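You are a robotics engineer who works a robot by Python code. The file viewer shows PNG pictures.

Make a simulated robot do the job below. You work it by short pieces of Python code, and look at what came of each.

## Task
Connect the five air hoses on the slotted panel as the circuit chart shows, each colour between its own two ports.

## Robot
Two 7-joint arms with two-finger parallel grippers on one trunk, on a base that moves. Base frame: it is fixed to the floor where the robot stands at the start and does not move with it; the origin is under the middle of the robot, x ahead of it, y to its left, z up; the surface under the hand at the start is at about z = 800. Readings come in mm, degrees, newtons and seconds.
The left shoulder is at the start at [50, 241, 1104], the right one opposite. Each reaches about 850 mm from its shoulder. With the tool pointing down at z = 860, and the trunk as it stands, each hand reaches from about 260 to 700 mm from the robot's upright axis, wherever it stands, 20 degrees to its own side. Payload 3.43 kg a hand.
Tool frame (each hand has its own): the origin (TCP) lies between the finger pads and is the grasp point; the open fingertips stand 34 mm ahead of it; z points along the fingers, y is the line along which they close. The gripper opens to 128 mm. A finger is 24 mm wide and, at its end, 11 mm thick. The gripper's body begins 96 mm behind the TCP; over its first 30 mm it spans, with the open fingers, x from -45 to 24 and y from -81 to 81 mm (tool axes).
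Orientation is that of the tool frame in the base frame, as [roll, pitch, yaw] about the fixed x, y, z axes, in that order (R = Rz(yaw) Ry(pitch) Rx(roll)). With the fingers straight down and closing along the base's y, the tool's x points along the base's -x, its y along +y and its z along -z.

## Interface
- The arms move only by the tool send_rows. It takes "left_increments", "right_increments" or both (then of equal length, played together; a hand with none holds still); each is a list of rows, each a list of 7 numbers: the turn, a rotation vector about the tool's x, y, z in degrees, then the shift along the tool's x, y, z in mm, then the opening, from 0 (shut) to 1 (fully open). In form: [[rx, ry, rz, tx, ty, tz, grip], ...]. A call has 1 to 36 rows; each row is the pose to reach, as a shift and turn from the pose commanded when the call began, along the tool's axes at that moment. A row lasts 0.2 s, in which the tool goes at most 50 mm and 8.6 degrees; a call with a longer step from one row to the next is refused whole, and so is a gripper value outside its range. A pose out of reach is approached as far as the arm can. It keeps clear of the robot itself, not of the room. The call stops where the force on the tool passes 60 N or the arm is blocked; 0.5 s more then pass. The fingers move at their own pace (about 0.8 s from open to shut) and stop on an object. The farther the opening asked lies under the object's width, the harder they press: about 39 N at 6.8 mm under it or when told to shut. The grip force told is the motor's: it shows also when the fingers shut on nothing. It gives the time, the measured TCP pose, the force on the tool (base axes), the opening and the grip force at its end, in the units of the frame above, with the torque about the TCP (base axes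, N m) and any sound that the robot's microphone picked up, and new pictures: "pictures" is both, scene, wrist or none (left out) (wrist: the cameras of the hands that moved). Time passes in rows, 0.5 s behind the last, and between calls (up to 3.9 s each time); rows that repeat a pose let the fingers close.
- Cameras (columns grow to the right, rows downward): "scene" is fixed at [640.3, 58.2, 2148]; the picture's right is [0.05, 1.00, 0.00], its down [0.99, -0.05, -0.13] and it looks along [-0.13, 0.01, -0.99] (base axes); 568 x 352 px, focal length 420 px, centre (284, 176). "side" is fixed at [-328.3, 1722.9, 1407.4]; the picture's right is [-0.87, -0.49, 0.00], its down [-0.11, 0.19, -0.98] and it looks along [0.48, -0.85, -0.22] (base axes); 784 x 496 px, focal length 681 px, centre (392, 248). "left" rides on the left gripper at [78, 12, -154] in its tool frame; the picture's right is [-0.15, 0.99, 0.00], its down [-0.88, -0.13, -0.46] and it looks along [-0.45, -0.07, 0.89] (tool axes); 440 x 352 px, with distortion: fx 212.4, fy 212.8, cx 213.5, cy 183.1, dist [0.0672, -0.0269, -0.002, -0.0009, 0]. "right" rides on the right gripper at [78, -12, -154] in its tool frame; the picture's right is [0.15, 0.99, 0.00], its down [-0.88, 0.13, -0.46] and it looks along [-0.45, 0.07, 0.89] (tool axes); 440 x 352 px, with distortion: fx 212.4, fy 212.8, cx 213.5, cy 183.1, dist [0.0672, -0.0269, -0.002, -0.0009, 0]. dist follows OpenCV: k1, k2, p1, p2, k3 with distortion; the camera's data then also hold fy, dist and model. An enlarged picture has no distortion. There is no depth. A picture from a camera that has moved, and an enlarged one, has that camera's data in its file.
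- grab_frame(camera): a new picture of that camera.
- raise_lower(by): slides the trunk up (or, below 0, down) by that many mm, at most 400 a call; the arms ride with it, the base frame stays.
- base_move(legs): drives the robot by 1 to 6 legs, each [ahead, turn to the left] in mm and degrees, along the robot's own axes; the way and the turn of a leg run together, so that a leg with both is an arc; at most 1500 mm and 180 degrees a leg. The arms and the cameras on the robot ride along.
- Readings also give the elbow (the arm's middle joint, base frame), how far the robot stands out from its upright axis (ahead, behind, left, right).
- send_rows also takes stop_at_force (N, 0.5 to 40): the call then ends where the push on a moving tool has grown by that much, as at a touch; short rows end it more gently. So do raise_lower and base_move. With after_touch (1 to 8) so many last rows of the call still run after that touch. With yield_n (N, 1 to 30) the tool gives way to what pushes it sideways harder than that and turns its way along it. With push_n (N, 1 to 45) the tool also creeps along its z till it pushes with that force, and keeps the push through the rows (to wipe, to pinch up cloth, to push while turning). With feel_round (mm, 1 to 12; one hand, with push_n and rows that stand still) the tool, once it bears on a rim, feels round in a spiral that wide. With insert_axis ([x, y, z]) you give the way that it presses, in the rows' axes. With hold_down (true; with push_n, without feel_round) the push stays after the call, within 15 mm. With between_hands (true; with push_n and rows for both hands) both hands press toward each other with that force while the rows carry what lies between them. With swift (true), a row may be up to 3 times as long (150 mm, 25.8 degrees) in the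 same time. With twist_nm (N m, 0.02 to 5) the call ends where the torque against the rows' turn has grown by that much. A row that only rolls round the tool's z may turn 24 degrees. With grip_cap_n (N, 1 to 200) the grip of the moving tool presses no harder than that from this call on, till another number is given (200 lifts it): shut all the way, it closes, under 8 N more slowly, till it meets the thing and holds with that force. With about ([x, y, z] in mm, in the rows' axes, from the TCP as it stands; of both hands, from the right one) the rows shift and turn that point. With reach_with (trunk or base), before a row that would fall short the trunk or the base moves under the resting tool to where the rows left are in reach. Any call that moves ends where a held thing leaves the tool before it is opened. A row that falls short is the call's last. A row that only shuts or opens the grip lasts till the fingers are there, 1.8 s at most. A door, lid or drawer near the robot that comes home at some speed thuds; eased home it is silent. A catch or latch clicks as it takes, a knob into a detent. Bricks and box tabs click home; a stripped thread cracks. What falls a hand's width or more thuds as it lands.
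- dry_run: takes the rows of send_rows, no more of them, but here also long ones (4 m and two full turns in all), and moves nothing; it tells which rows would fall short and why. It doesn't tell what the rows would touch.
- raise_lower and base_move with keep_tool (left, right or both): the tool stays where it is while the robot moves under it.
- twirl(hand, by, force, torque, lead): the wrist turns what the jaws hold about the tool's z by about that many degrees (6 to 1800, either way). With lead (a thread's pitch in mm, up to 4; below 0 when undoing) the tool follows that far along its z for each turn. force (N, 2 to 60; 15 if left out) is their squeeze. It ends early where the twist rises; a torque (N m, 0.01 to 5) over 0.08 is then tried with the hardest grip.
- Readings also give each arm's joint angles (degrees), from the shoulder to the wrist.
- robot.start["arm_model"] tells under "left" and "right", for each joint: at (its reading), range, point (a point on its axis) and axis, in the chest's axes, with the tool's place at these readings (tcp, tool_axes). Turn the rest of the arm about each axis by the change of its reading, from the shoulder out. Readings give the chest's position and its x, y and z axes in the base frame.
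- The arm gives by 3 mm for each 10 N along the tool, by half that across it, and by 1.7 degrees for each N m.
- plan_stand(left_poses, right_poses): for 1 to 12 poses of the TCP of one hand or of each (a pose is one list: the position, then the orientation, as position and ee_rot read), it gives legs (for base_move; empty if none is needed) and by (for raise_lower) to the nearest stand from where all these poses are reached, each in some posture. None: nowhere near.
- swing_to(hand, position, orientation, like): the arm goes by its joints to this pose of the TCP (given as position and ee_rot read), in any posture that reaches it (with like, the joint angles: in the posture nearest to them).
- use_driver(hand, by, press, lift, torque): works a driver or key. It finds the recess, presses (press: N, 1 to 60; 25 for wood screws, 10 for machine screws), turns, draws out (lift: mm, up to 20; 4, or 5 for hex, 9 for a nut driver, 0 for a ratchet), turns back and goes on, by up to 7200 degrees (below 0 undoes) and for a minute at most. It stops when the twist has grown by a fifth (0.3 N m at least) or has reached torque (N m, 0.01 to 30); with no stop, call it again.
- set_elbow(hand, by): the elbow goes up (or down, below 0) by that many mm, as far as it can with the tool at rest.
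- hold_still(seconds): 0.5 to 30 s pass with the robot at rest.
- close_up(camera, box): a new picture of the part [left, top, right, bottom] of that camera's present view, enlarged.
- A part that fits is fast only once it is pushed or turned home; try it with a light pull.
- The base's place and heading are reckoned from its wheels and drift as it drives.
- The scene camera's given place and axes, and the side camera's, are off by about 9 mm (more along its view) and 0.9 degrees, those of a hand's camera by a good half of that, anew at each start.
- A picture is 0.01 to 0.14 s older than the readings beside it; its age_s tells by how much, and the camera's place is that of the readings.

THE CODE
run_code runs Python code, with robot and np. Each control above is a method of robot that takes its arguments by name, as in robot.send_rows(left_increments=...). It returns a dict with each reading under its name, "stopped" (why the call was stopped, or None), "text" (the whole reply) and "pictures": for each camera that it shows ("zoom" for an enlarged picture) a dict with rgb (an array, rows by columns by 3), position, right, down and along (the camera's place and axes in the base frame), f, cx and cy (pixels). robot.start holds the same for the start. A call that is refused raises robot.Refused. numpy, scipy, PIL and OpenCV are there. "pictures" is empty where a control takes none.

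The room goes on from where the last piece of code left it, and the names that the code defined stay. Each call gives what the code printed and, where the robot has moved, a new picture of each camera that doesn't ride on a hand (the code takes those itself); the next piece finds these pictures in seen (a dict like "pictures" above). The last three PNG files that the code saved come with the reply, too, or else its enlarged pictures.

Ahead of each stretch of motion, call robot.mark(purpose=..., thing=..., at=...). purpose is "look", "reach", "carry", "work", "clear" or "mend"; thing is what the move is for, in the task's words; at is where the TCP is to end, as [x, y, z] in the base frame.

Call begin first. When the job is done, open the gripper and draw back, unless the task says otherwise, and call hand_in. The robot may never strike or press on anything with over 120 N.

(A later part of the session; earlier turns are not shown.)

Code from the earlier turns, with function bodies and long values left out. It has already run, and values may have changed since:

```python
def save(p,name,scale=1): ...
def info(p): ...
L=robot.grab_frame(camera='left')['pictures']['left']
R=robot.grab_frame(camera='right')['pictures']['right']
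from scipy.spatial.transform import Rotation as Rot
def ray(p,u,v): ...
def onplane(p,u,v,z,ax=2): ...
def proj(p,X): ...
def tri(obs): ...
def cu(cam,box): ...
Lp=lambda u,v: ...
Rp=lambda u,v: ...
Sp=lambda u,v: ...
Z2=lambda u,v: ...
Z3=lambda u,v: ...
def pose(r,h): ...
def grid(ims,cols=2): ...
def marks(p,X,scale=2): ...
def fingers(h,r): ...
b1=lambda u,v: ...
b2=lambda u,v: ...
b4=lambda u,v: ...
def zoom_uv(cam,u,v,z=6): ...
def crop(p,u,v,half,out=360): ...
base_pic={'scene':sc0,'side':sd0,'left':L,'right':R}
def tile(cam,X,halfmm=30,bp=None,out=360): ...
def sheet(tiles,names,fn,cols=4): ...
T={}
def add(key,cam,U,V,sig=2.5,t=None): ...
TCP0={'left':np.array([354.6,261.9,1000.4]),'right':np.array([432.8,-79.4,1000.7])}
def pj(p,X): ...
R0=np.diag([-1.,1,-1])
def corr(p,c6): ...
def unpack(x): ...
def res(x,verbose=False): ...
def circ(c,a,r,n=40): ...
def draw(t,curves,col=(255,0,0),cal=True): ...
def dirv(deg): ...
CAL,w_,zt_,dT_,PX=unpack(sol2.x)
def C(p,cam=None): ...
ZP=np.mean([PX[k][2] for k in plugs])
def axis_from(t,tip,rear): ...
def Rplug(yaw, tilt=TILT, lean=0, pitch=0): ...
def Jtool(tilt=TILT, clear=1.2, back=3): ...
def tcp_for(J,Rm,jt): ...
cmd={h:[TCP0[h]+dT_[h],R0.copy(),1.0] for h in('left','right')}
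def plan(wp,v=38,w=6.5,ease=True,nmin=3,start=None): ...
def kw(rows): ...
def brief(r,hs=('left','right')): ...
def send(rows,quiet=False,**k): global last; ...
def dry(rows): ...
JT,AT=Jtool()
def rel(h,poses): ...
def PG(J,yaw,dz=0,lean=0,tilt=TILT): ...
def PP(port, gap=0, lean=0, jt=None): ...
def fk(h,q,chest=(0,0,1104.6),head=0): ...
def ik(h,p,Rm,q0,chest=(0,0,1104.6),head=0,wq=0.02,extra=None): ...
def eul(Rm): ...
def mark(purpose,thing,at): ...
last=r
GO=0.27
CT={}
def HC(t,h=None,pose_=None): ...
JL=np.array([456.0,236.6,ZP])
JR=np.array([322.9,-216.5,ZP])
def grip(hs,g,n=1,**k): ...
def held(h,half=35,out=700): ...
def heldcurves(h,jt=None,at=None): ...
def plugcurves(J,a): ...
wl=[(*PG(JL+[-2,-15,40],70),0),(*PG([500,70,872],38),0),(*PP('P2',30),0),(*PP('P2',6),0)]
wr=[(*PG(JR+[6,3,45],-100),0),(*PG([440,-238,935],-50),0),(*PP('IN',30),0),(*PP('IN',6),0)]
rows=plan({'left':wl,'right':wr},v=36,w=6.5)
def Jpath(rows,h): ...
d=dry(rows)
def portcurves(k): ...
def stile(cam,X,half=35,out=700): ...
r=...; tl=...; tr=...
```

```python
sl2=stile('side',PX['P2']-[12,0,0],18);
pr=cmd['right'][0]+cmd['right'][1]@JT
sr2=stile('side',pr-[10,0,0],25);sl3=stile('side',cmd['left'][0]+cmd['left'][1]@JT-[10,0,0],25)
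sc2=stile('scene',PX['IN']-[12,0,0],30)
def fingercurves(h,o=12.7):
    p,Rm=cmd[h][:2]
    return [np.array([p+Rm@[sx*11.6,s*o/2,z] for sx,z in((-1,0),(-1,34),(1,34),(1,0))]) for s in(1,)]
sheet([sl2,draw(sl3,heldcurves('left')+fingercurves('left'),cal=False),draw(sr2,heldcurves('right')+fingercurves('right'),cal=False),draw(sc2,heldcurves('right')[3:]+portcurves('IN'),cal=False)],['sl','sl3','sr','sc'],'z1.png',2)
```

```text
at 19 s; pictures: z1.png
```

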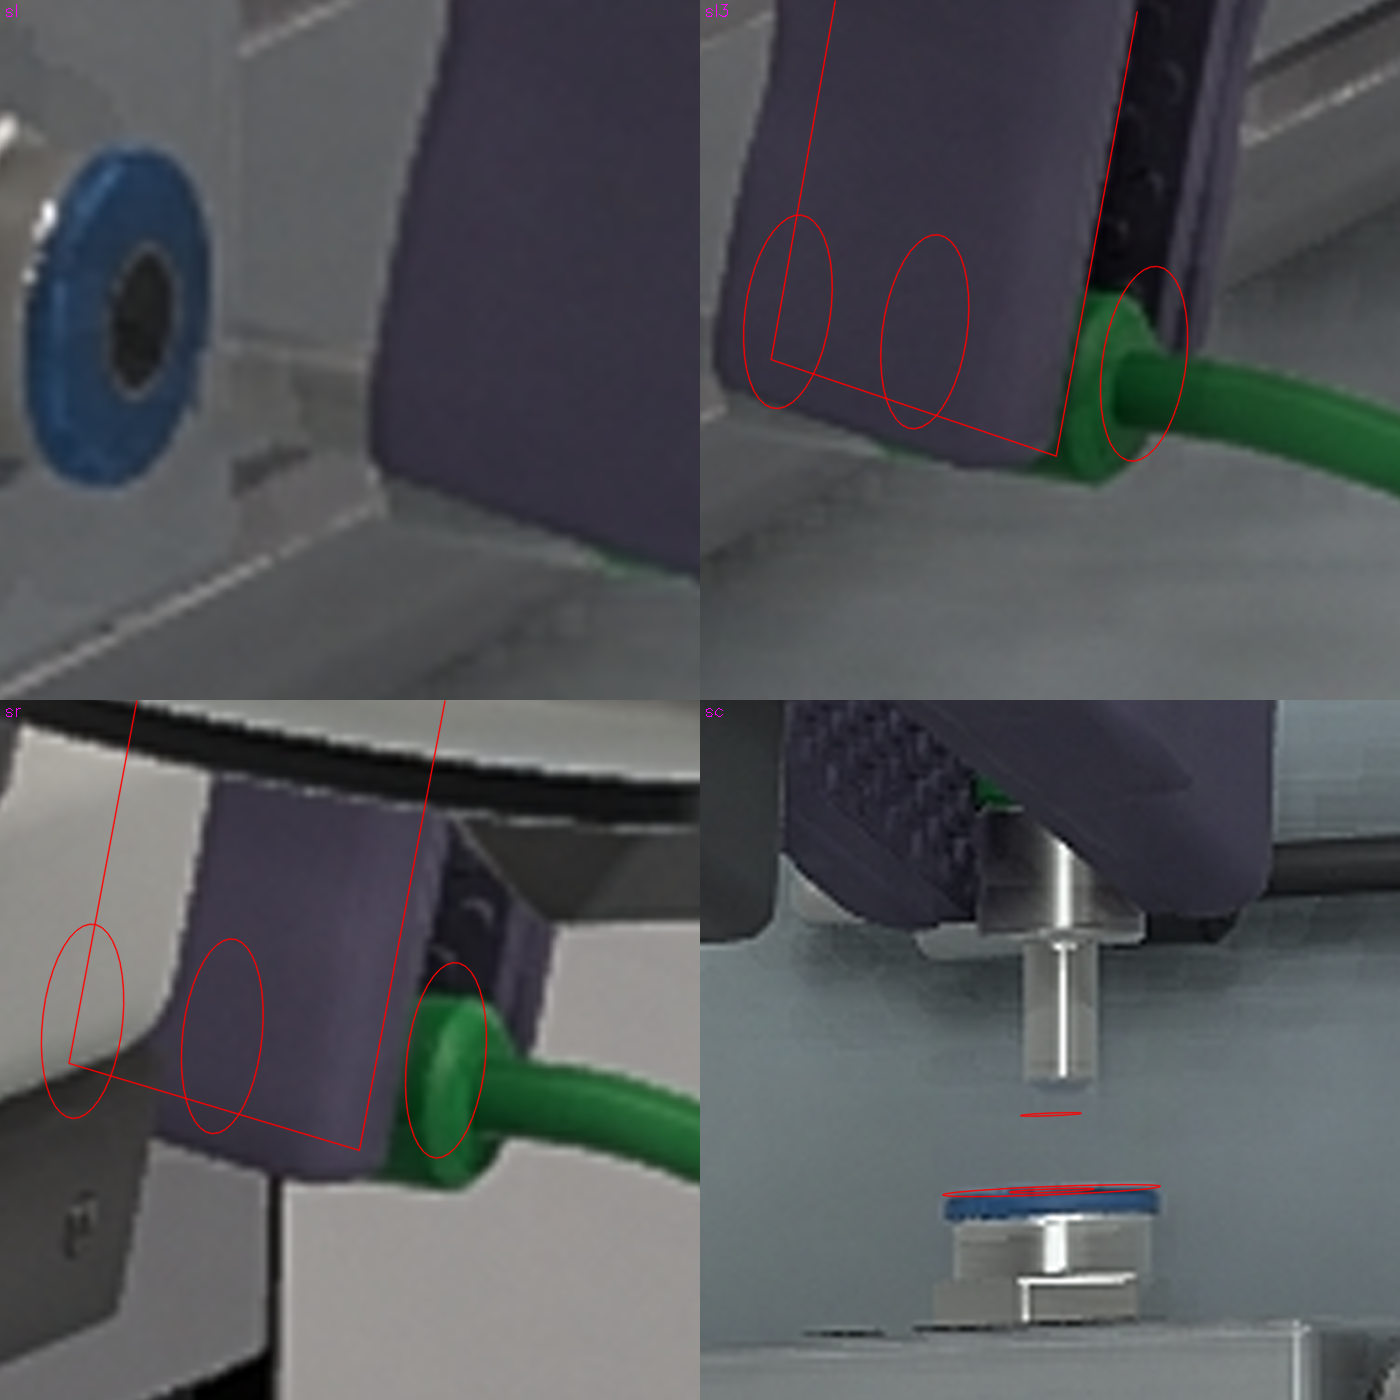

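```python
def shift_rows(h,offs,g=None):
    p0,r0,g0=cmd[h];return np.array([np.r_[0,0,0,np.asarray(o,float)@r0,g0 if g is None else g] for o in offs])
def push_rows(h,dy,dz,pre,depth,step=1.5):
    xs=np.linspace(pre,depth,int(np.ceil((depth-pre)/step))+1)
    return shift_rows(h,[[pre*0.4,dy*0.8,dz*0.8]]+[[x,dy,dz] for x in xs])
mark('work','push the green plug into pilot valve port 2',PP('P2',-12)[0])
p_before=cmd['left'][0].copy()
r=send({'left':push_rows('left',-0.4,1.8,2.5,18.5)},stop_at_force=22)
print(r['text'])
tl=held('left');sl=stile('side',PX['P2']-[15,0,0]);sc=stile('scene',PX['P2']-[12,0,0],30)
sheet([tl,sl,sc],['L','side','scene'],'z1.png',3)
```

```text
t 21.7 stopped: None base [-0.2, -0.7, 0.0] chest [-0.7, -0.8, 1105.8]
left pos [573.6 -63.9 893.8] err [-3.88 -0.61  1.11] roterr [ 0.2   0.8  -0.07] F [-8.5, 2.1, -1.7] Tq [0.01, 0.27, 0.03] open 12.5 gf 39.2 
    q [95.1, -8.7, -95.7, 47.9, 90.4, -83.7, 56.6] elbow [353.3, 176.3, 1129.8]
time: 21.7
left_position: [573.6, -63.9, 893.8]
left_ee_rot: [179.8, 9.2, 179.9]
left_contact_force: [-8.5, 2.1, -1.7]
left_torque: [0.01, 0.27, 0.03]
left_opening: 12.5
left_gripper_force: 39.2
left_joint angles: [95.1, -8.7, -95.7, 47.9, 90.4, -83.7, 56.6]
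left_elbow: [353.3, 176.3, 1129.8]
right_position: [558.0, -248.7, 1005.4]
right_ee_rot: [-179.9, 10.3, 179.9]
right_contact_force: [-0.3, -0.7, 0.2]
right_torque: [-0.02, 0.01, 0.01]
right_opening: 12.9
right_gripper_force: 39.1
right_joint angles: [107.1, 41.5, -92.1, 82.9, -85.3, 93.1, -138.4]
right_elbow: [285.1, -432.2, 1176.0]
left joints allow a turn about the tool's z of: [220.0, -110.0]
trunk travel left (down, up): [-275.0, 126.0]
robot x, y, heading: [-0.2, -0.7, 0.0]
stands out: [601.0, 280.0, 299.0, 495.0]
chest position: [-0.7, -0.8, 1105.8]
chest axes: [[1.0, 0.0, 0.0007], [0.0, 1.0, -0.0001], [-0.0007, 0.0001, 1.0]]
at 22 s; pictures: scene, side
```

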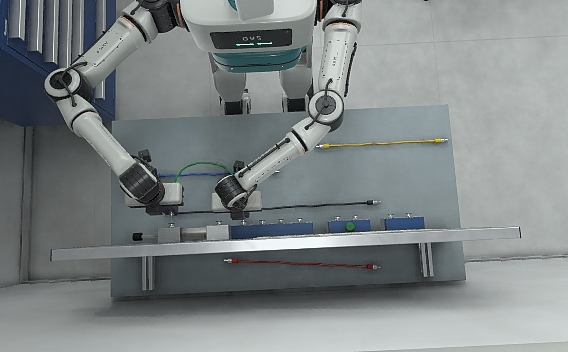

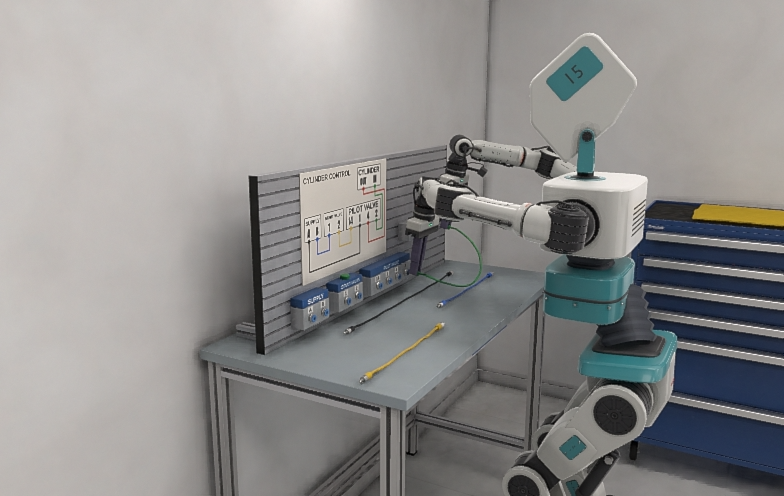

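```python
tl=held('left');sl=stile('side',PX['P2']-[15,0,0]);sc=stile('scene',PX['P2']-[12,0,0],30)
sheet([tl,sl,sc],['L','side','scene'],'p1.png',3)
```

```text
at 22 s; pictures: none, as the robot has not moved
```

```python
sheet([tl,sl,sc],['L','side','scene'],'z1.png',2)
```

```text
at 22 s; pictures: z1.png
```

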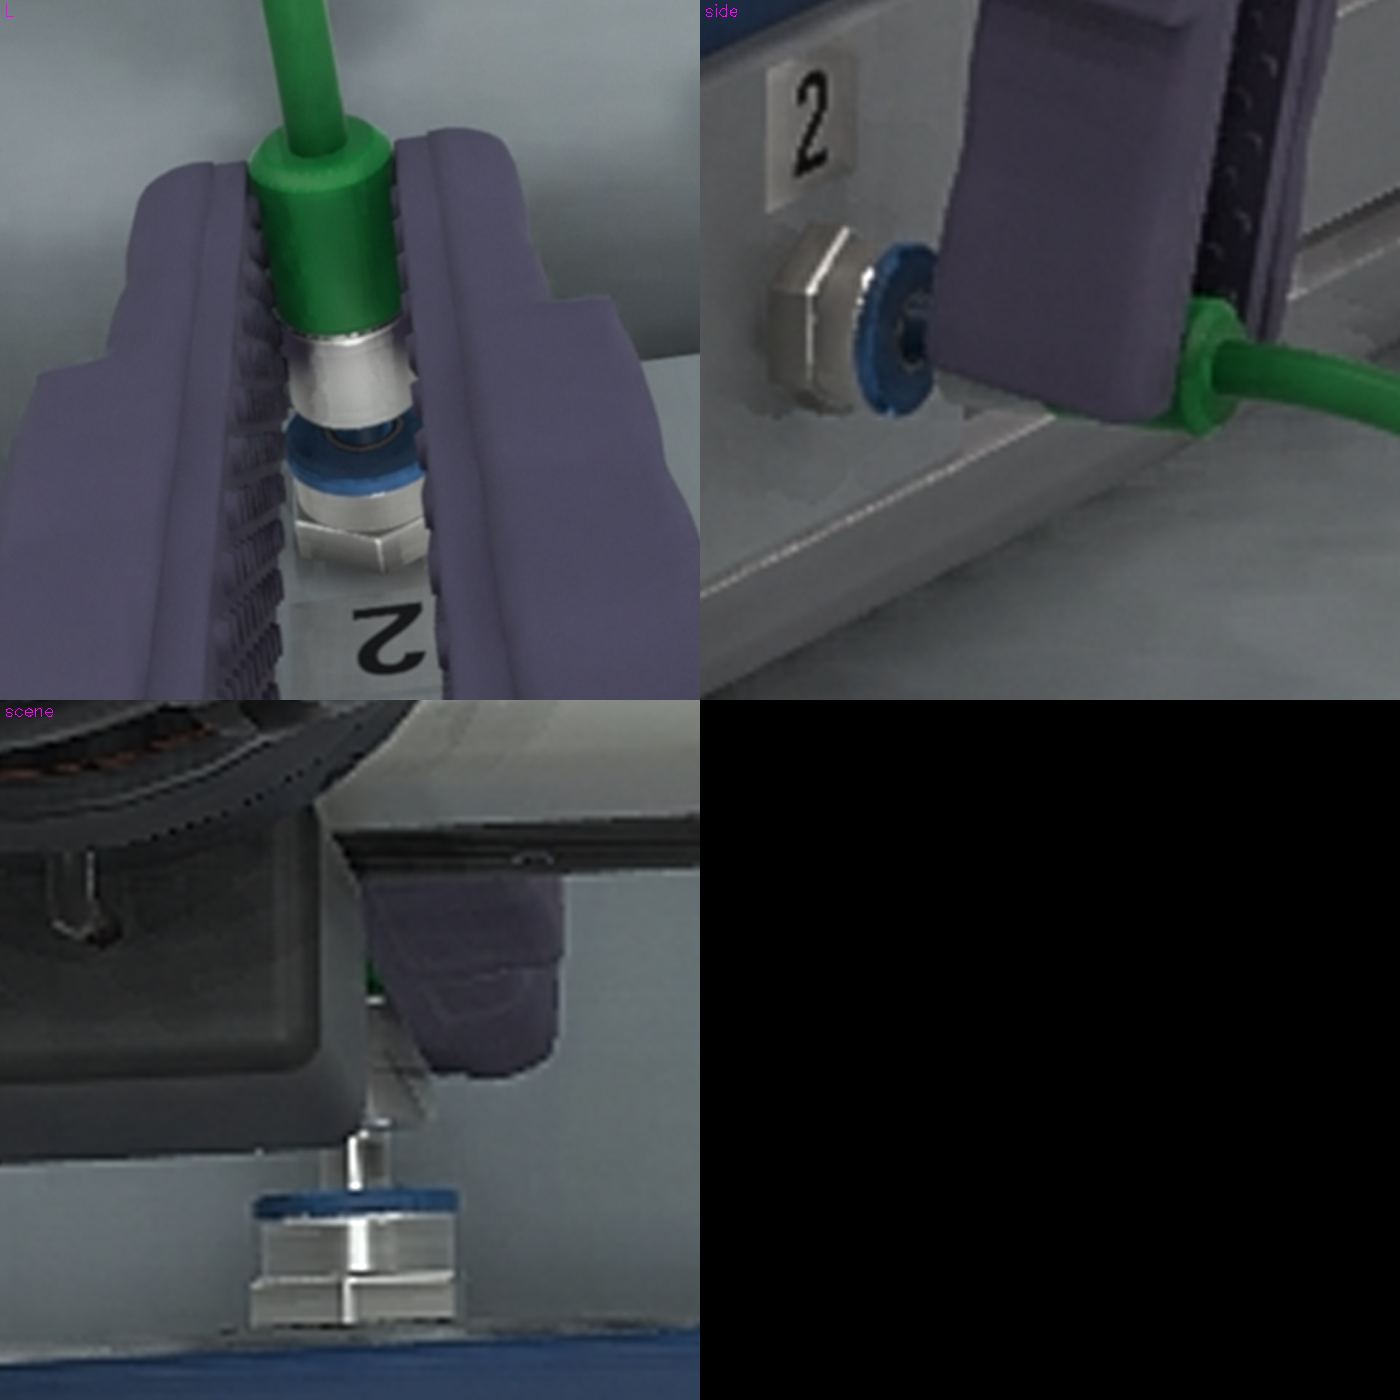

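```python
def push2(h,offs,pitches):
    # shift the plug by offs (base axes), with the nose turned up by pitches (deg) about the plug
    p0,r0,g0=cmd[h];J0=p0+r0@JT;out=[]
    for o,a in zip(offs,pitches):
        Rm=Rot.from_euler('y',-a,degrees=True).as_matrix()@r0;p=J0+np.asarray(o,float)-Rm@JT
        out.append(np.r_[Rot.from_matrix(r0.T@Rm).as_rotvec(degrees=True),(p-p0)@r0,g0])
    return np.array(out)
xs=np.linspace(1.5,10.5,7)
r=send({'left':push2('left',[[x,0.3,0] for x in xs],np.linspace(0.5,1.5,7))},stop_at_force=20)
print([l for l in r['text'].split('\n') if 'sound' in l or 'click' in l])
tl=held('left');sc=stile('scene',PX['P2']-[12,0,0],30)
sheet([tl,sc],['L','scene'],'z1.png',2)
```

```text
t 23.4 stopped: None base [-0.2, -0.7, 0.0] chest [-0.8, 0.1, 1105.2]
left pos [577.9 -63.1 891.6] err [-9.31 -0.11 -0.86] roterr [ 0.3   1.6  -0.34] F [-19.7, 4.0, 2.3] Tq [0.15, 0.47, 0.14] open 12.5 gf 38.6 
    q [95.6, -9.7, -97.5, 46.0, 91.6, -82.6, 55.5] elbow [353.5, 171.0, 1132.3]
[]
at 23 s; pictures: scene, side, z1.png
```

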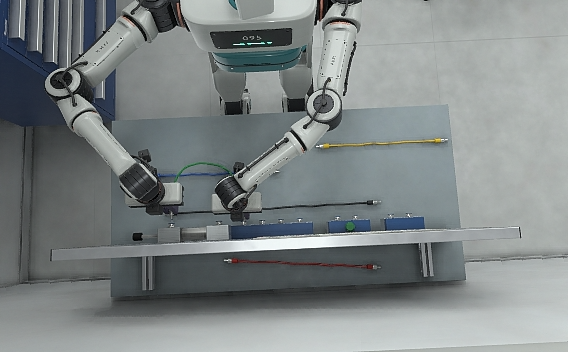

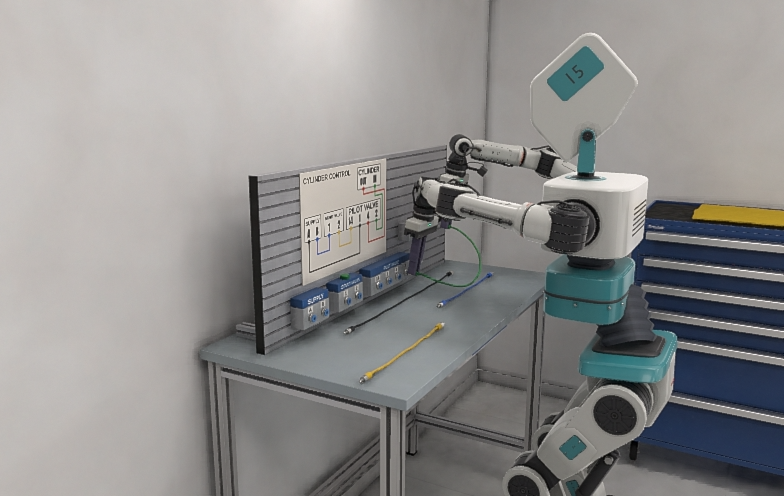

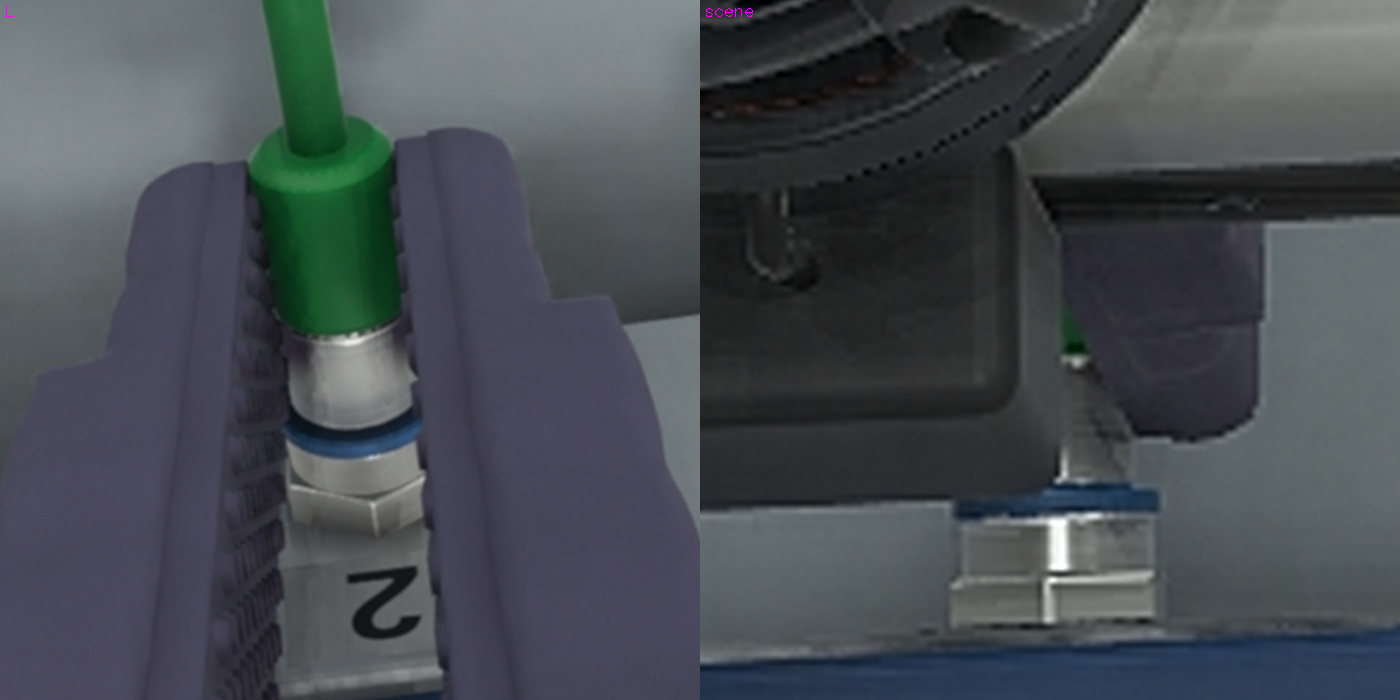

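```python
print([k for k in r if not k.startswith(('left_','right_'))]);print(r['text'][-500:])
mark('work','light pull on the green plug in pilot valve port 2',cmd['left'][0]-[14,0,0])
r=send({'left':push2('left',[[-5,0.3,0],[-9.5,0.5,0],[-12,0.5,0],[-14,0.5,0],[-14,0.5,0],[-14,0.5,0]],[-0.6,-1.4,-1.7,-2,-2,-2])})
tl=held('left');sc=stile('scene',PX['P2']-[12,0,0],30)
sheet([tl,sc],['L','scene'],'z1.png',2)
```

```text
['stopped', 'text', 'time', "left joints allow a turn about the tool's z of", 'trunk travel left (down, up)', 'robot x, y, heading', 'stands out', 'chest position', 'chest axes', 'heard', 'pictures']
_torque: [0.0, -0.02, 0.0]
right_opening: 12.9
right_gripper_force: 38.9
right_joint angles: [107.1, 41.2, -92.1, 82.3, -85.1, 93.4, -138.7]
right_elbow: [285.1, -429.7, 1175.7]
left joints allow a turn about the tool's z of: [220.0, -110.0]
trunk travel left (down, up): [-275.0, 126.0]
robot x, y, heading: [-0.2, -0.7, 0.0]
stands out: [605.0, 280.0, 300.0, 493.0]
chest position: [-0.8, 0.1, 1105.2]
chest axes: [[1.0, 0.0001, 0.0022], [-0.0001, 1.0, -0.0005], [-0.0022, 0.0005, 1.0]]
heard: snap
t 24.6 stopped: None base [0.0, -0.7, 0.0] chest [0.3, 0.3, 1104.7]
left pos [577.7 -62.7 891.5] err [ 3.46 -0.21 -1.26] roterr [-0.2  -0.5  -0.23] F [7.2, -2.1, -0.5] Tq [-0.11, -0.21, -0.05] open 12.5 gf 39.1 
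    q [95.7, -8.2, -96.9, 48.7, 91.1, -82.1, 56.9] elbow [352.4, 177.0, 1130.3]
at 25 s; pictures: scene, side, z1.png
```

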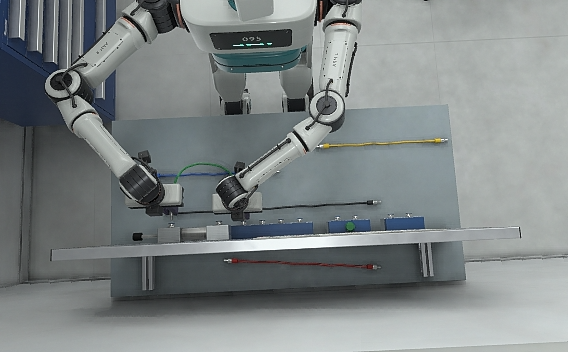

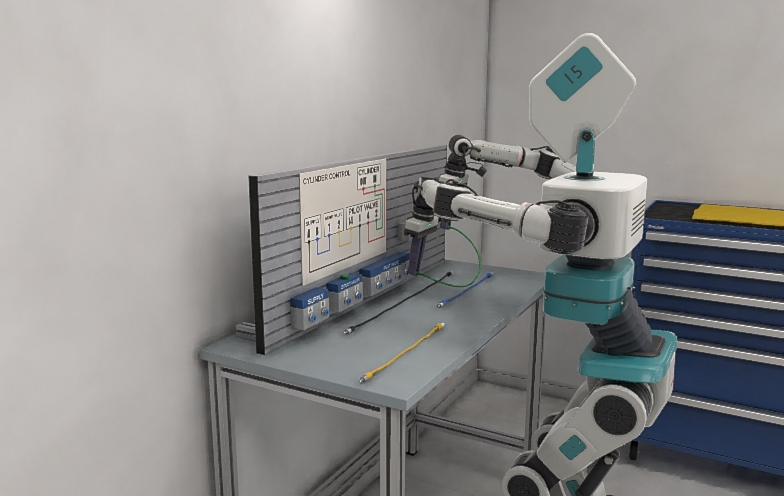

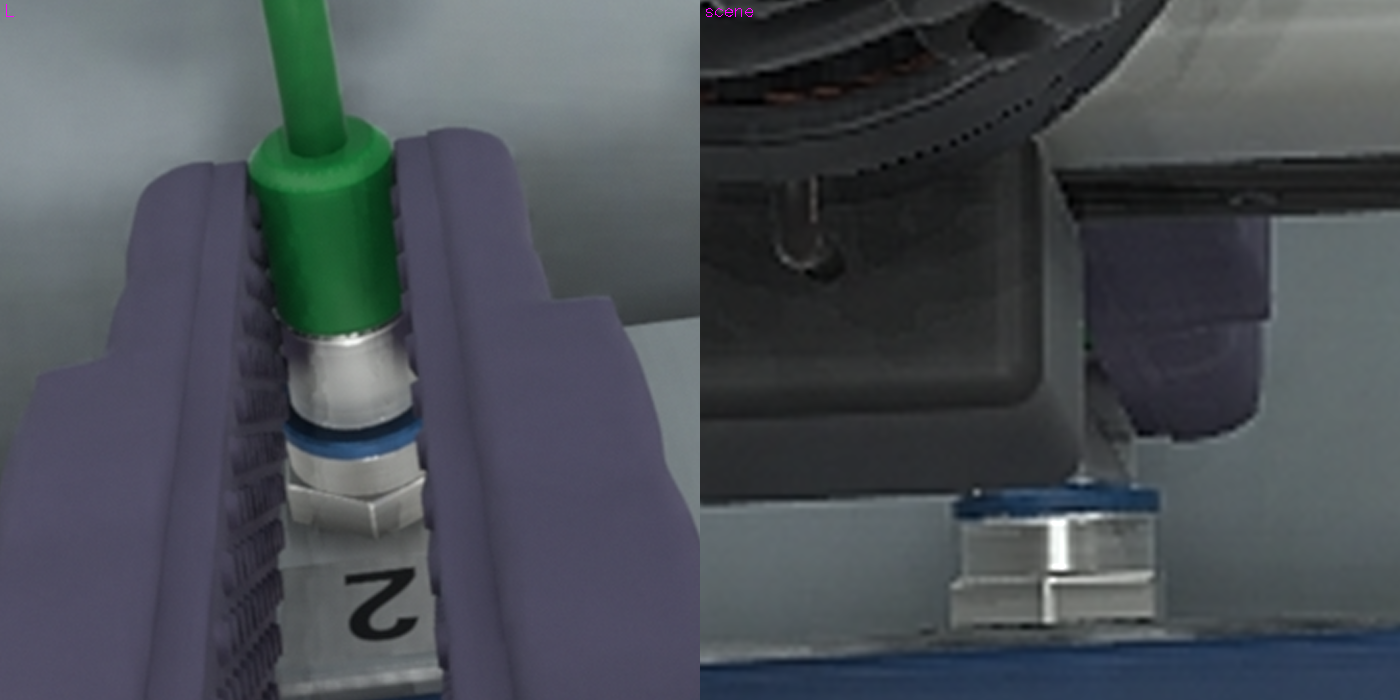

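```python
def insert(h,port,gap,dy,dz,extra=10.5,thing=''):
    tot=gap+12.5+extra
    xs=np.r_[max(gap-4,0.5)*0.5,max(gap-3,1),np.linspace(gap-1,tot,int(np.ceil((tot-gap+1)/2))+1)]
    fr=np.r_[0.75,np.ones(len(xs)-1)]
    pit=1.5*np.clip((xs-gap-5)/(tot-gap-5),0,1)
    mark('work',thing,cmd[h][0]+[gap+12.5,dy,dz])
    r=send({h:push2(h,[[x,dy*f,dz*f] for x,f in zip(xs,fr)],pit)},stop_at_force=26)
    print('heard',r.get('heard'));return r
r=insert('right','IN',8.0,-0.5,1.6,thing='push the green plug into cylinder port IN')
tl=held('right');sc=stile('scene',PX['IN']-[12,0,0],30)
sheet([tl,sc],['R','scene'],'z1.png',2)
```

```text
t 27.8 stopped: None base [-0.3, -0.7, 0.0] chest [-0.8, 0.0, 1103.7]
right pos [ 580.2 -249.5 1005.1] err [-9.48 -0.88 -0.79] roterr [-0.   1.8  0.2] F [-24.1, -0.5, 0.8] Tq [0.05, 0.59, -0.01] open 12.9 gf 39.3 
    q [106.3, 37.5, -92.0, 74.6, -85.4, 93.4, -143.1] elbow [296.2, -413.9, 1176.1]
heard snap
at 28 s; pictures: scene, side, z1.png
```

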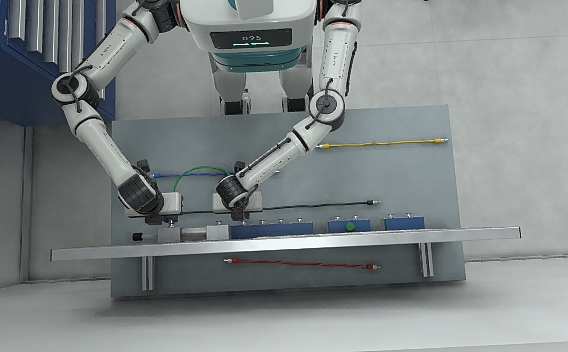

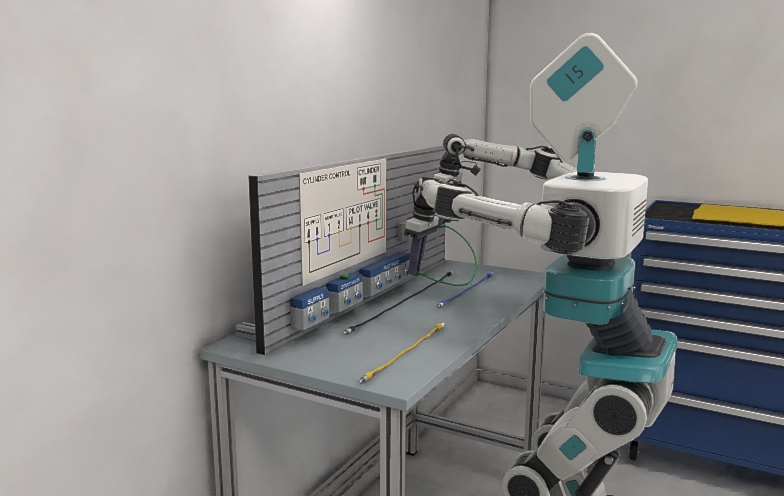

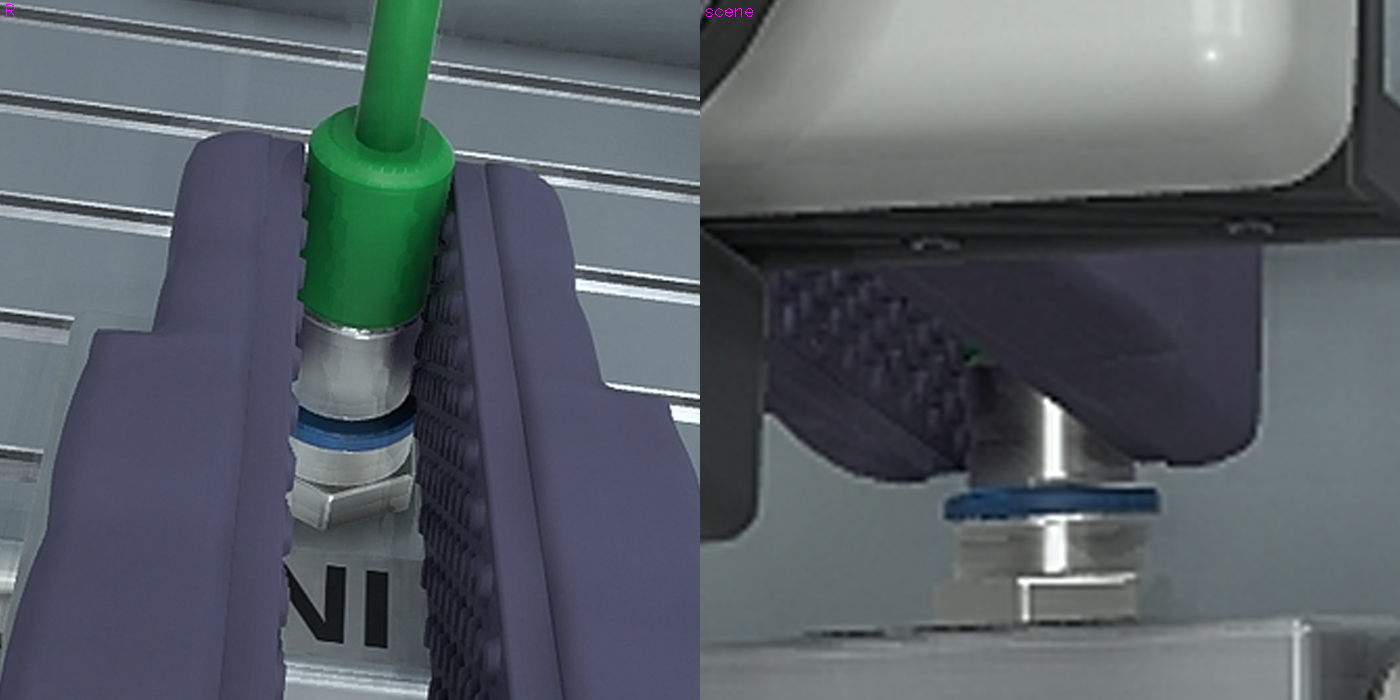

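```python
def pull(h,thing):
    mark('work',thing,cmd[h][0]-[14,0,0])
    r=send({h:push2(h,[[-5,0,0],[-9.5,0,0],[-12,0,0],[-14,0,0],[-14,0,0]],[-0.6,-1.4,-1.7,-2,-2])});print('heard',r.get('heard'));return r
r=pull('right','light pull on the green plug in cylinder port IN')
def axis_scene(k,guess):
    t=stile('scene',PX[k],32,500);return t
print('yelR',axis_from(T['yelR','scene'],(14,183),(232,174)),axis_from(T['yelR','left'],(755-720,154),(962-720,122)))
print('yelL',axis_from(T['yelL','left'],(1048-720,484-360),(832-720,516-360)),axis_from(T['yelL','scene'],(310,543-360),(152,550-360)))
upL=(cmd['left'][0]+[-15,0,70],cmd['left'][1]);upR=(cmd['right'][0]+[-15,0,50],cmd['right'][1])
seqL=[upL,PG([470,300,930],45),PG(PX['yelL'],90,50),PG(PX['yelL'],90),PG(PX['yelL'],90,60),PG([470,380,880],45),PP('S2',15),PP('S2',-12)]
for lean in (0,):
  seqR=[upR,PG([460,-30,1000],-45),PG(PX['yelR'],-90,50),PG(PX['yelR'],-90),PG(PX['yelR'],-90,60),PG([450,100,880],-45),PP('P14',40,25),PP('P14',40,25)]
  r=dry({'left':rel('left',seqL),'right':rel('right',seqR)})
q,e=ik('right',*PG(PX['yelR'],-90),last['right_joint angles']);print(q,e)
```

```text
t 28.9 stopped: None base [0.1, -0.7, 0.0] chest [1.4, -0.0, 1104.6]
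right pos [ 579.8 -249.4 1004.8] err [ 3.08 -0.78 -1.39] roterr [-0.1  -0.7   0.08] F [5.7, -0.2, -0.1] Tq [0.01, -0.23, 0.0] open 12.9 gf 38.9 
    q [106.5, 38.3, -91.8, 76.3, -85.8, 93.2, -142.1] elbow [296.6, -416.3, 1180.1]
heard None
yelR (np.float64(-90.50426181487883), np.float64(43.01012647306386)) (np.float64(-89.52734445016631), np.float64(43.126897805324425))
yelL (np.float64(90.13449952210571), np.float64(41.15972573137774)) (np.float64(89.67157215726729), np.float64(31.115043910703506))
right hand would fall short: row 3, 4, 5, 6 (row 3: the arm would meet the robot's body; short by 97.0 mm and 16.0 degrees; the last pose is in reach with the trunk moved by 100.0 mm; with reach_with the robot looks for a place from which the rows are in reach)
[ 84.67 -21.   -89.99  66.4  -96.26  92.76  -2.68] 39.17684975370073
at 29 s; pictures: scene, side
```

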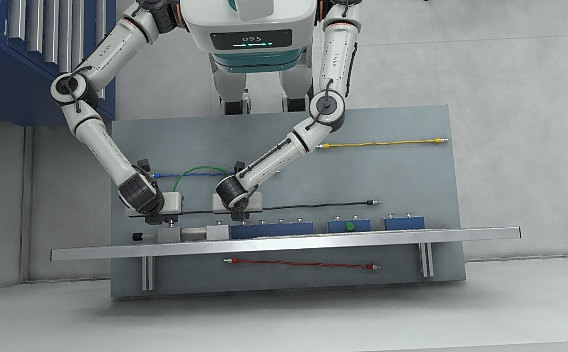

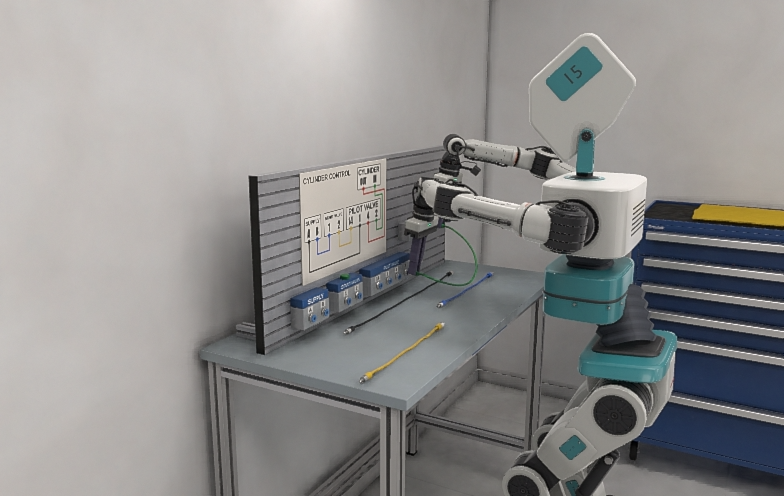

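```python
for dy in (120,150,170,200):
  JLy=PX['yelL']-[0,dy,0];JRy=PX['yelR']-[0,dy,0]
  seqL=[upL,PG([470,300,930],45),PG(PX['yelL'],90,50),PG(PX['yelL'],90),PG(JLy,90),PG(JLy,90),PG(JLy+[10,-10,50],80),PG([480,300,880],45),PP('S2',15),PP('S2',-22)]
  seqR=[upR,PG([480,-200,1020],-20),PG([420,-100,950],-60),PG([400,-80,930],-80),PG(JRy,-90,50),PG(JRy,-90),PG(JRy+[10,0,50],-80),PG([460,40,880],-45),PG([530,50,875],-15),PG([530,50,875],-15)]
  print(dy,end=' ');r=dry({'left':rel('left',seqL),'right':rel('right',seqR)})
for lean in (0,10,20,30):
  seqL=[upL,PG([470,300,930],45),PG([470,400,930],45),PG([470,400,930],45)]
  seqR=[upR,PG([480,-200,1020],-20),PG([530,50,875],-15),PP('P14',-22,lean)]
  print('P14 lean',lean,end=' ');r=dry({'left':rel('left',seqL),'right':rel('right',seqR)})
for lean in (40,45,50,55):
  seqL=[upL,PG([470,300,930],45),PG([470,500,930],45),PG([470,500,930],45),PG([470,500,930],45)]
  seqR=[upR,PG([480,-200,1020],-20),PG([500,120,900],-30,lean=lean/2),PP('S1',15,lean),PP('S1',-22,lean)]
  print('S1 lean',lean,end=' ');r=dry({'left':rel('left',seqL),'right':rel('right',seqR)})
```

```text
120 every row is in reach
150 every row is in reach
170 every row is in reach
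200 every row is in reach
P14 lean 0 right hand would fall short: row 4 (row 4: the arm would meet the robot's body; short by 14.0 mm and 2.0 degrees; no clear posture reaches the last pose from here; it does with the base 300.0 mm ahead and 0.0 to the left; with reach_with the robot looks for a place from which the rows are in reach)
P14 lean 10 every row is in reach
P14 lean 20 every row is in reach
P14 lean 30 every row is in reach
S1 lean 40 right hand would fall short: row 5 (row 5: the arm would meet the robot's body; short by 18.0 mm and 0.0 degrees; no clear posture reaches the last pose from here; it does with the base 100.0 mm ahead and 0.0 to the left; it does with the tool turned by [21.0, -19.0, -11.0] degrees about the base axes; with reach_with the robot looks for a place from which the rows are in reach)
S1 lean 45 every row is in reach
S1 lean 50 every row is in reach
S1 lean 55 every row is in reach
at 29 s; pictures: scene, side
```

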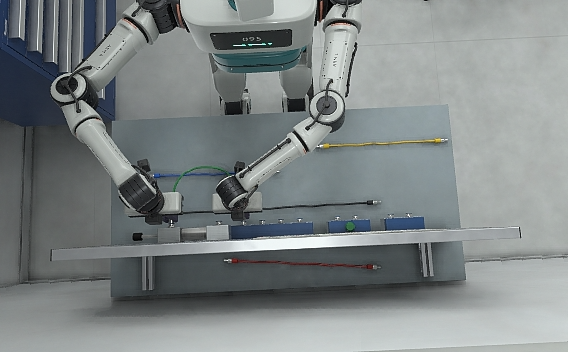

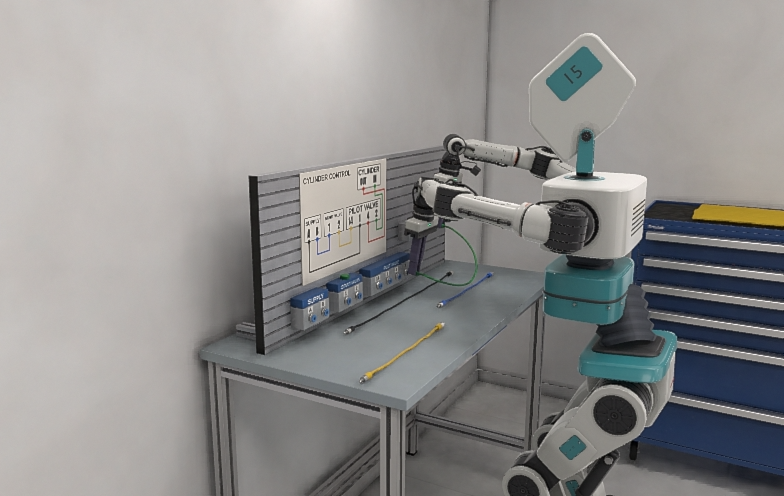

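```python
print('blkL',axis_from(T['blkL','left'],(1068-720,108),(859-720,130)),axis_from(T['blkL','scene'],(304,181),(146,190)))
def with_open(rows,g):
    return {h:np.vstack([[0,0,0,0,0,0,g[h] if isinstance(g,dict) else g],r]) for h,r in rows.items()}
GR=0.22
s0={h:[cmd[h][0],cmd[h][1],GR] for h in cmd}
wl=[(cmd['left'][0]+[-6,0,40],cmd['left'][1],GR),(*PG([545,120,905],35),GO),(*PG([553,310,880],82),GO),(*PG(PX['blkL'],90,20),GO)]
wr=[(cmd['right'][0]+[-6,0,40],cmd['right'][1],GR),(*PG([535,-170,1015],-35),GO),(*PG([535,-45,960],-82),GO),(*PG([540,-20,ZP+115],-90),GO)]
rows=with_open(plan({'left':wl,'right':wr},start=s0,v=38,w=6.8),GR);print(len(rows['left']))
d=dry(rows)
if 'every row' in d['text']:
    mark('clear','green hose',wl[0][0])
    r=send({h:x[:1] for h,x in rows.items()},quiet=True)
    mark('reach','left plug of the black hose',PG(PX['blkL'],90)[0])
    r=send({h:x[1:] for h,x in rows.items()})
    def look(h,J,yaw,half=35):
        bp=robot.grab_frame(camera=h)['pictures'][h];bp['cam']=h;q=HC(bp)
        u,v=proj(q,J)[0];d=(np.asarray(J)-q['position'])@q['along']
        z=min(6,352/(2.1*half*212.4/d))
        p=zoom_uv(h,u,v,z);p['cam']=h;u,v=proj(HC(p),J)[0]
        return HC(crop(p,u,v,half*p['f']/d,700))
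    tl=look('left',PX['blkL'],90)
    sheet([draw(tl,plugcurves(PX['blkL'],dirv(90)),cal=False)],['L'],'z1.png',1)
```

```text
blkL (np.float64(89.34046310257774), np.float64(41.56242126454505)) (np.float64(90.41879550591462), np.float64(31.082789450084054))
20
every row is in reach
t 34.8 stopped: None base [-0.1, -0.7, 0.0] chest [-0.3, 0.9, 1102.4]
left pos [557.8 328.9 857.3] err [ 0.8  -0.63 -1.97] roterr [-0.   0.   0.1] F [1.0, 0.1, 0.8] Tq [-0.03, 0.0, 0.0] open 33.6 gf 0.1 
    q [97.1, 40.9, -104.3, 74.2, 89.4, -87.7, 122.9] elbow [294.8, 428.8, 1128.3]
right pos [540.3 -12.8 955.9] err [ 0.3  -1.03  1.68] roterr [-0.2   0.2  -0.04] F [-0.1, 0.5, -0.1] Tq [-0.02, 0.01, 0.01] open 33.9 gf 0.1 
    q [103.9, -3.7, -98.6, 51.3, -79.2, 99.8, -36.5] elbow [351.4, -202.3, 1175.3]
at 35 s; pictures: scene, side, z1.png
```

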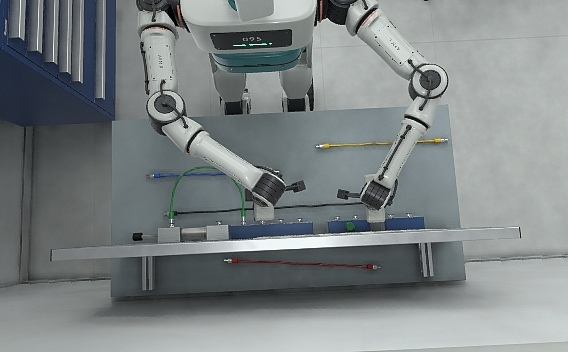

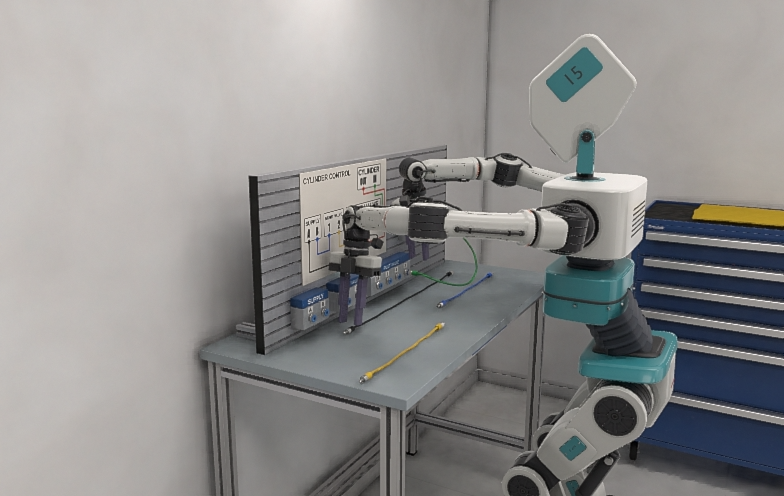

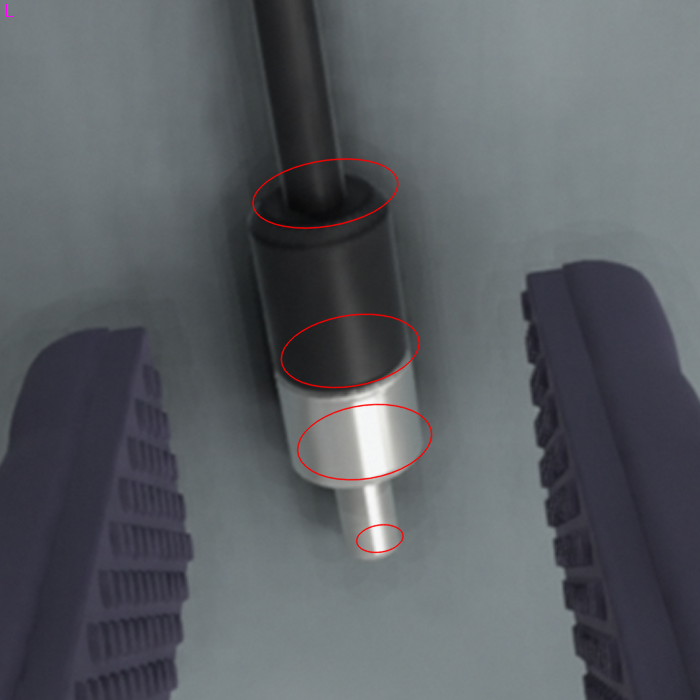

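```python
def grasp(tg,dz=0.3):
    rows=plan({h:[(*PG(J,yaw,dz),GO)] for h,(J,yaw) in tg.items()},v=6)
    r=send(rows,stop_at_force=4)
    if r['stopped']: return r
    r=grip(list(tg),0)
    ts=[draw(held(h),heldcurves(h),cal=False) for h in tg];sheet(ts,list(tg),'z1.png',2)
    return r
JLk=PX['blkL']+[0.6,0.5,0]
r=grasp({'left':(JLk,89.7)},0.6)
```

```text
t 36.5 stopped: None base [-0.1, -0.7, 0.0] chest [0.3, 0.5, 1107.4]
left pos [557.3 329.1 839.6] err [-0.26 -0.93 -0.27] roterr [ 0.1 -0.   0.3] F [0.1, -0.4, 0.8] Tq [-0.02, 0.01, -0.01] open 33.6 gf 0.1 
    q [94.7, 40.6, -104.9, 73.9, 88.4, -85.2, 123.2] elbow [294.9, 430.6, 1124.0]
t 37.2 stopped: None base [-0.1, -0.7, 0.0] chest [0.6, 0.6, 1107.1]
left pos [557.5 329.2 840. ] err [-0.06 -0.83  0.13] roterr [0.  0.  0.3] F [0.0, 0.1, -0.4] Tq [0.04, 0.03, -0.01] open 12.9 gf 38.9 
    q [94.8, 40.7, -104.9, 73.9, 88.4, -85.3, 123.2] elbow [294.9, 430.6, 1124.0]
at 37 s; pictures: scene, side, z1.png
```

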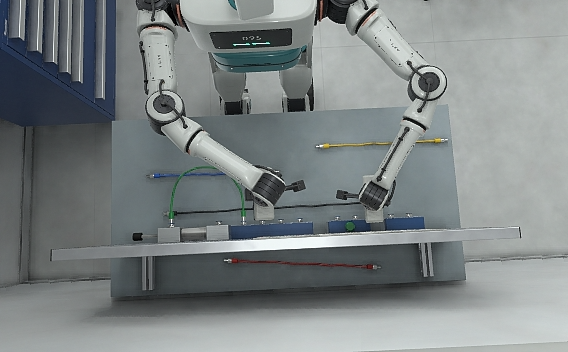

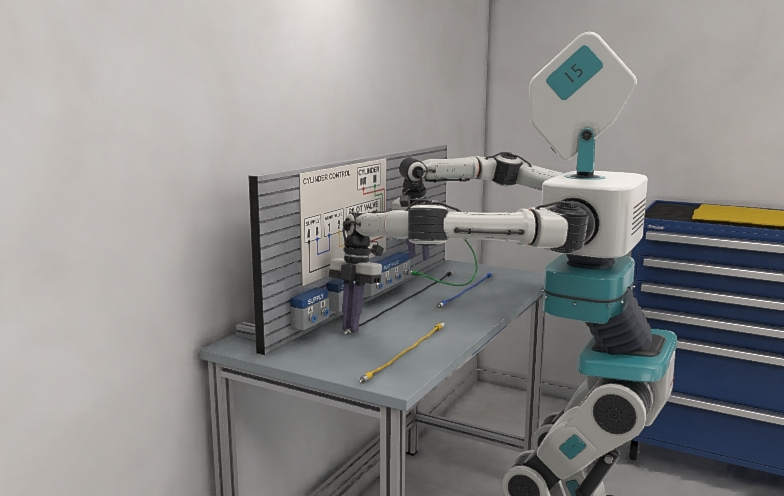

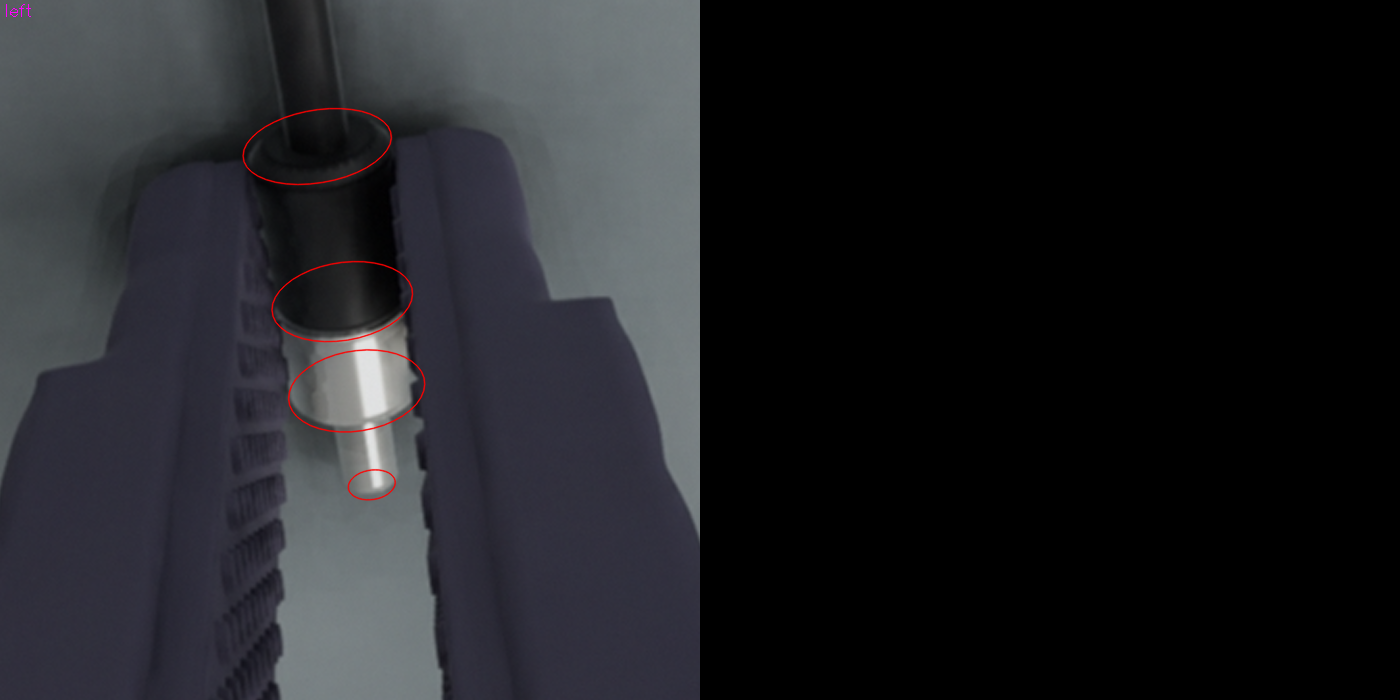

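```python
wl=[(*PG(JLk+[-8,15,15],91),0),(*PG([500,470,ZP+25],98),0),(*PG([472,615,ZP+25],98),0)]
rows=plan({'left':wl},v=30);d=dry(rows)
if 'every row' in d['text']:
    mark('carry','draw the black hose out from under the cylinder',wl[-1][0])
    r=send(rows)
    Jg=np.array([548,-15,ZP])
    tr=look('right',Jg,-90,70)
    s1=stile('scene',[480,250,ZP],150)
    sheet([draw(tr,plugcurves(Jg,dirv(-90)),cal=False)],['R'],'z1.png',1)
```

```text
every row is in reach
t 40.1 stopped: None base [-0.1, -0.7, 0.0] chest [0.6, 0.6, 1106.9]
left pos [473.1 606.6 864.5] err [-0.05 -0.25  0.28] roterr [ 0.31 -0.06 -0.02] F [0.3, 0.1, 0.0] Tq [-0.02, -0.01, 0.0] open 12.9 gf 39.4 
    q [98.2, 68.3, -104.7, 64.5, 85.5, -85.5, 94.5] elbow [182.9, 523.4, 1118.7]
at 40 s; pictures: scene, side, z1.png
```

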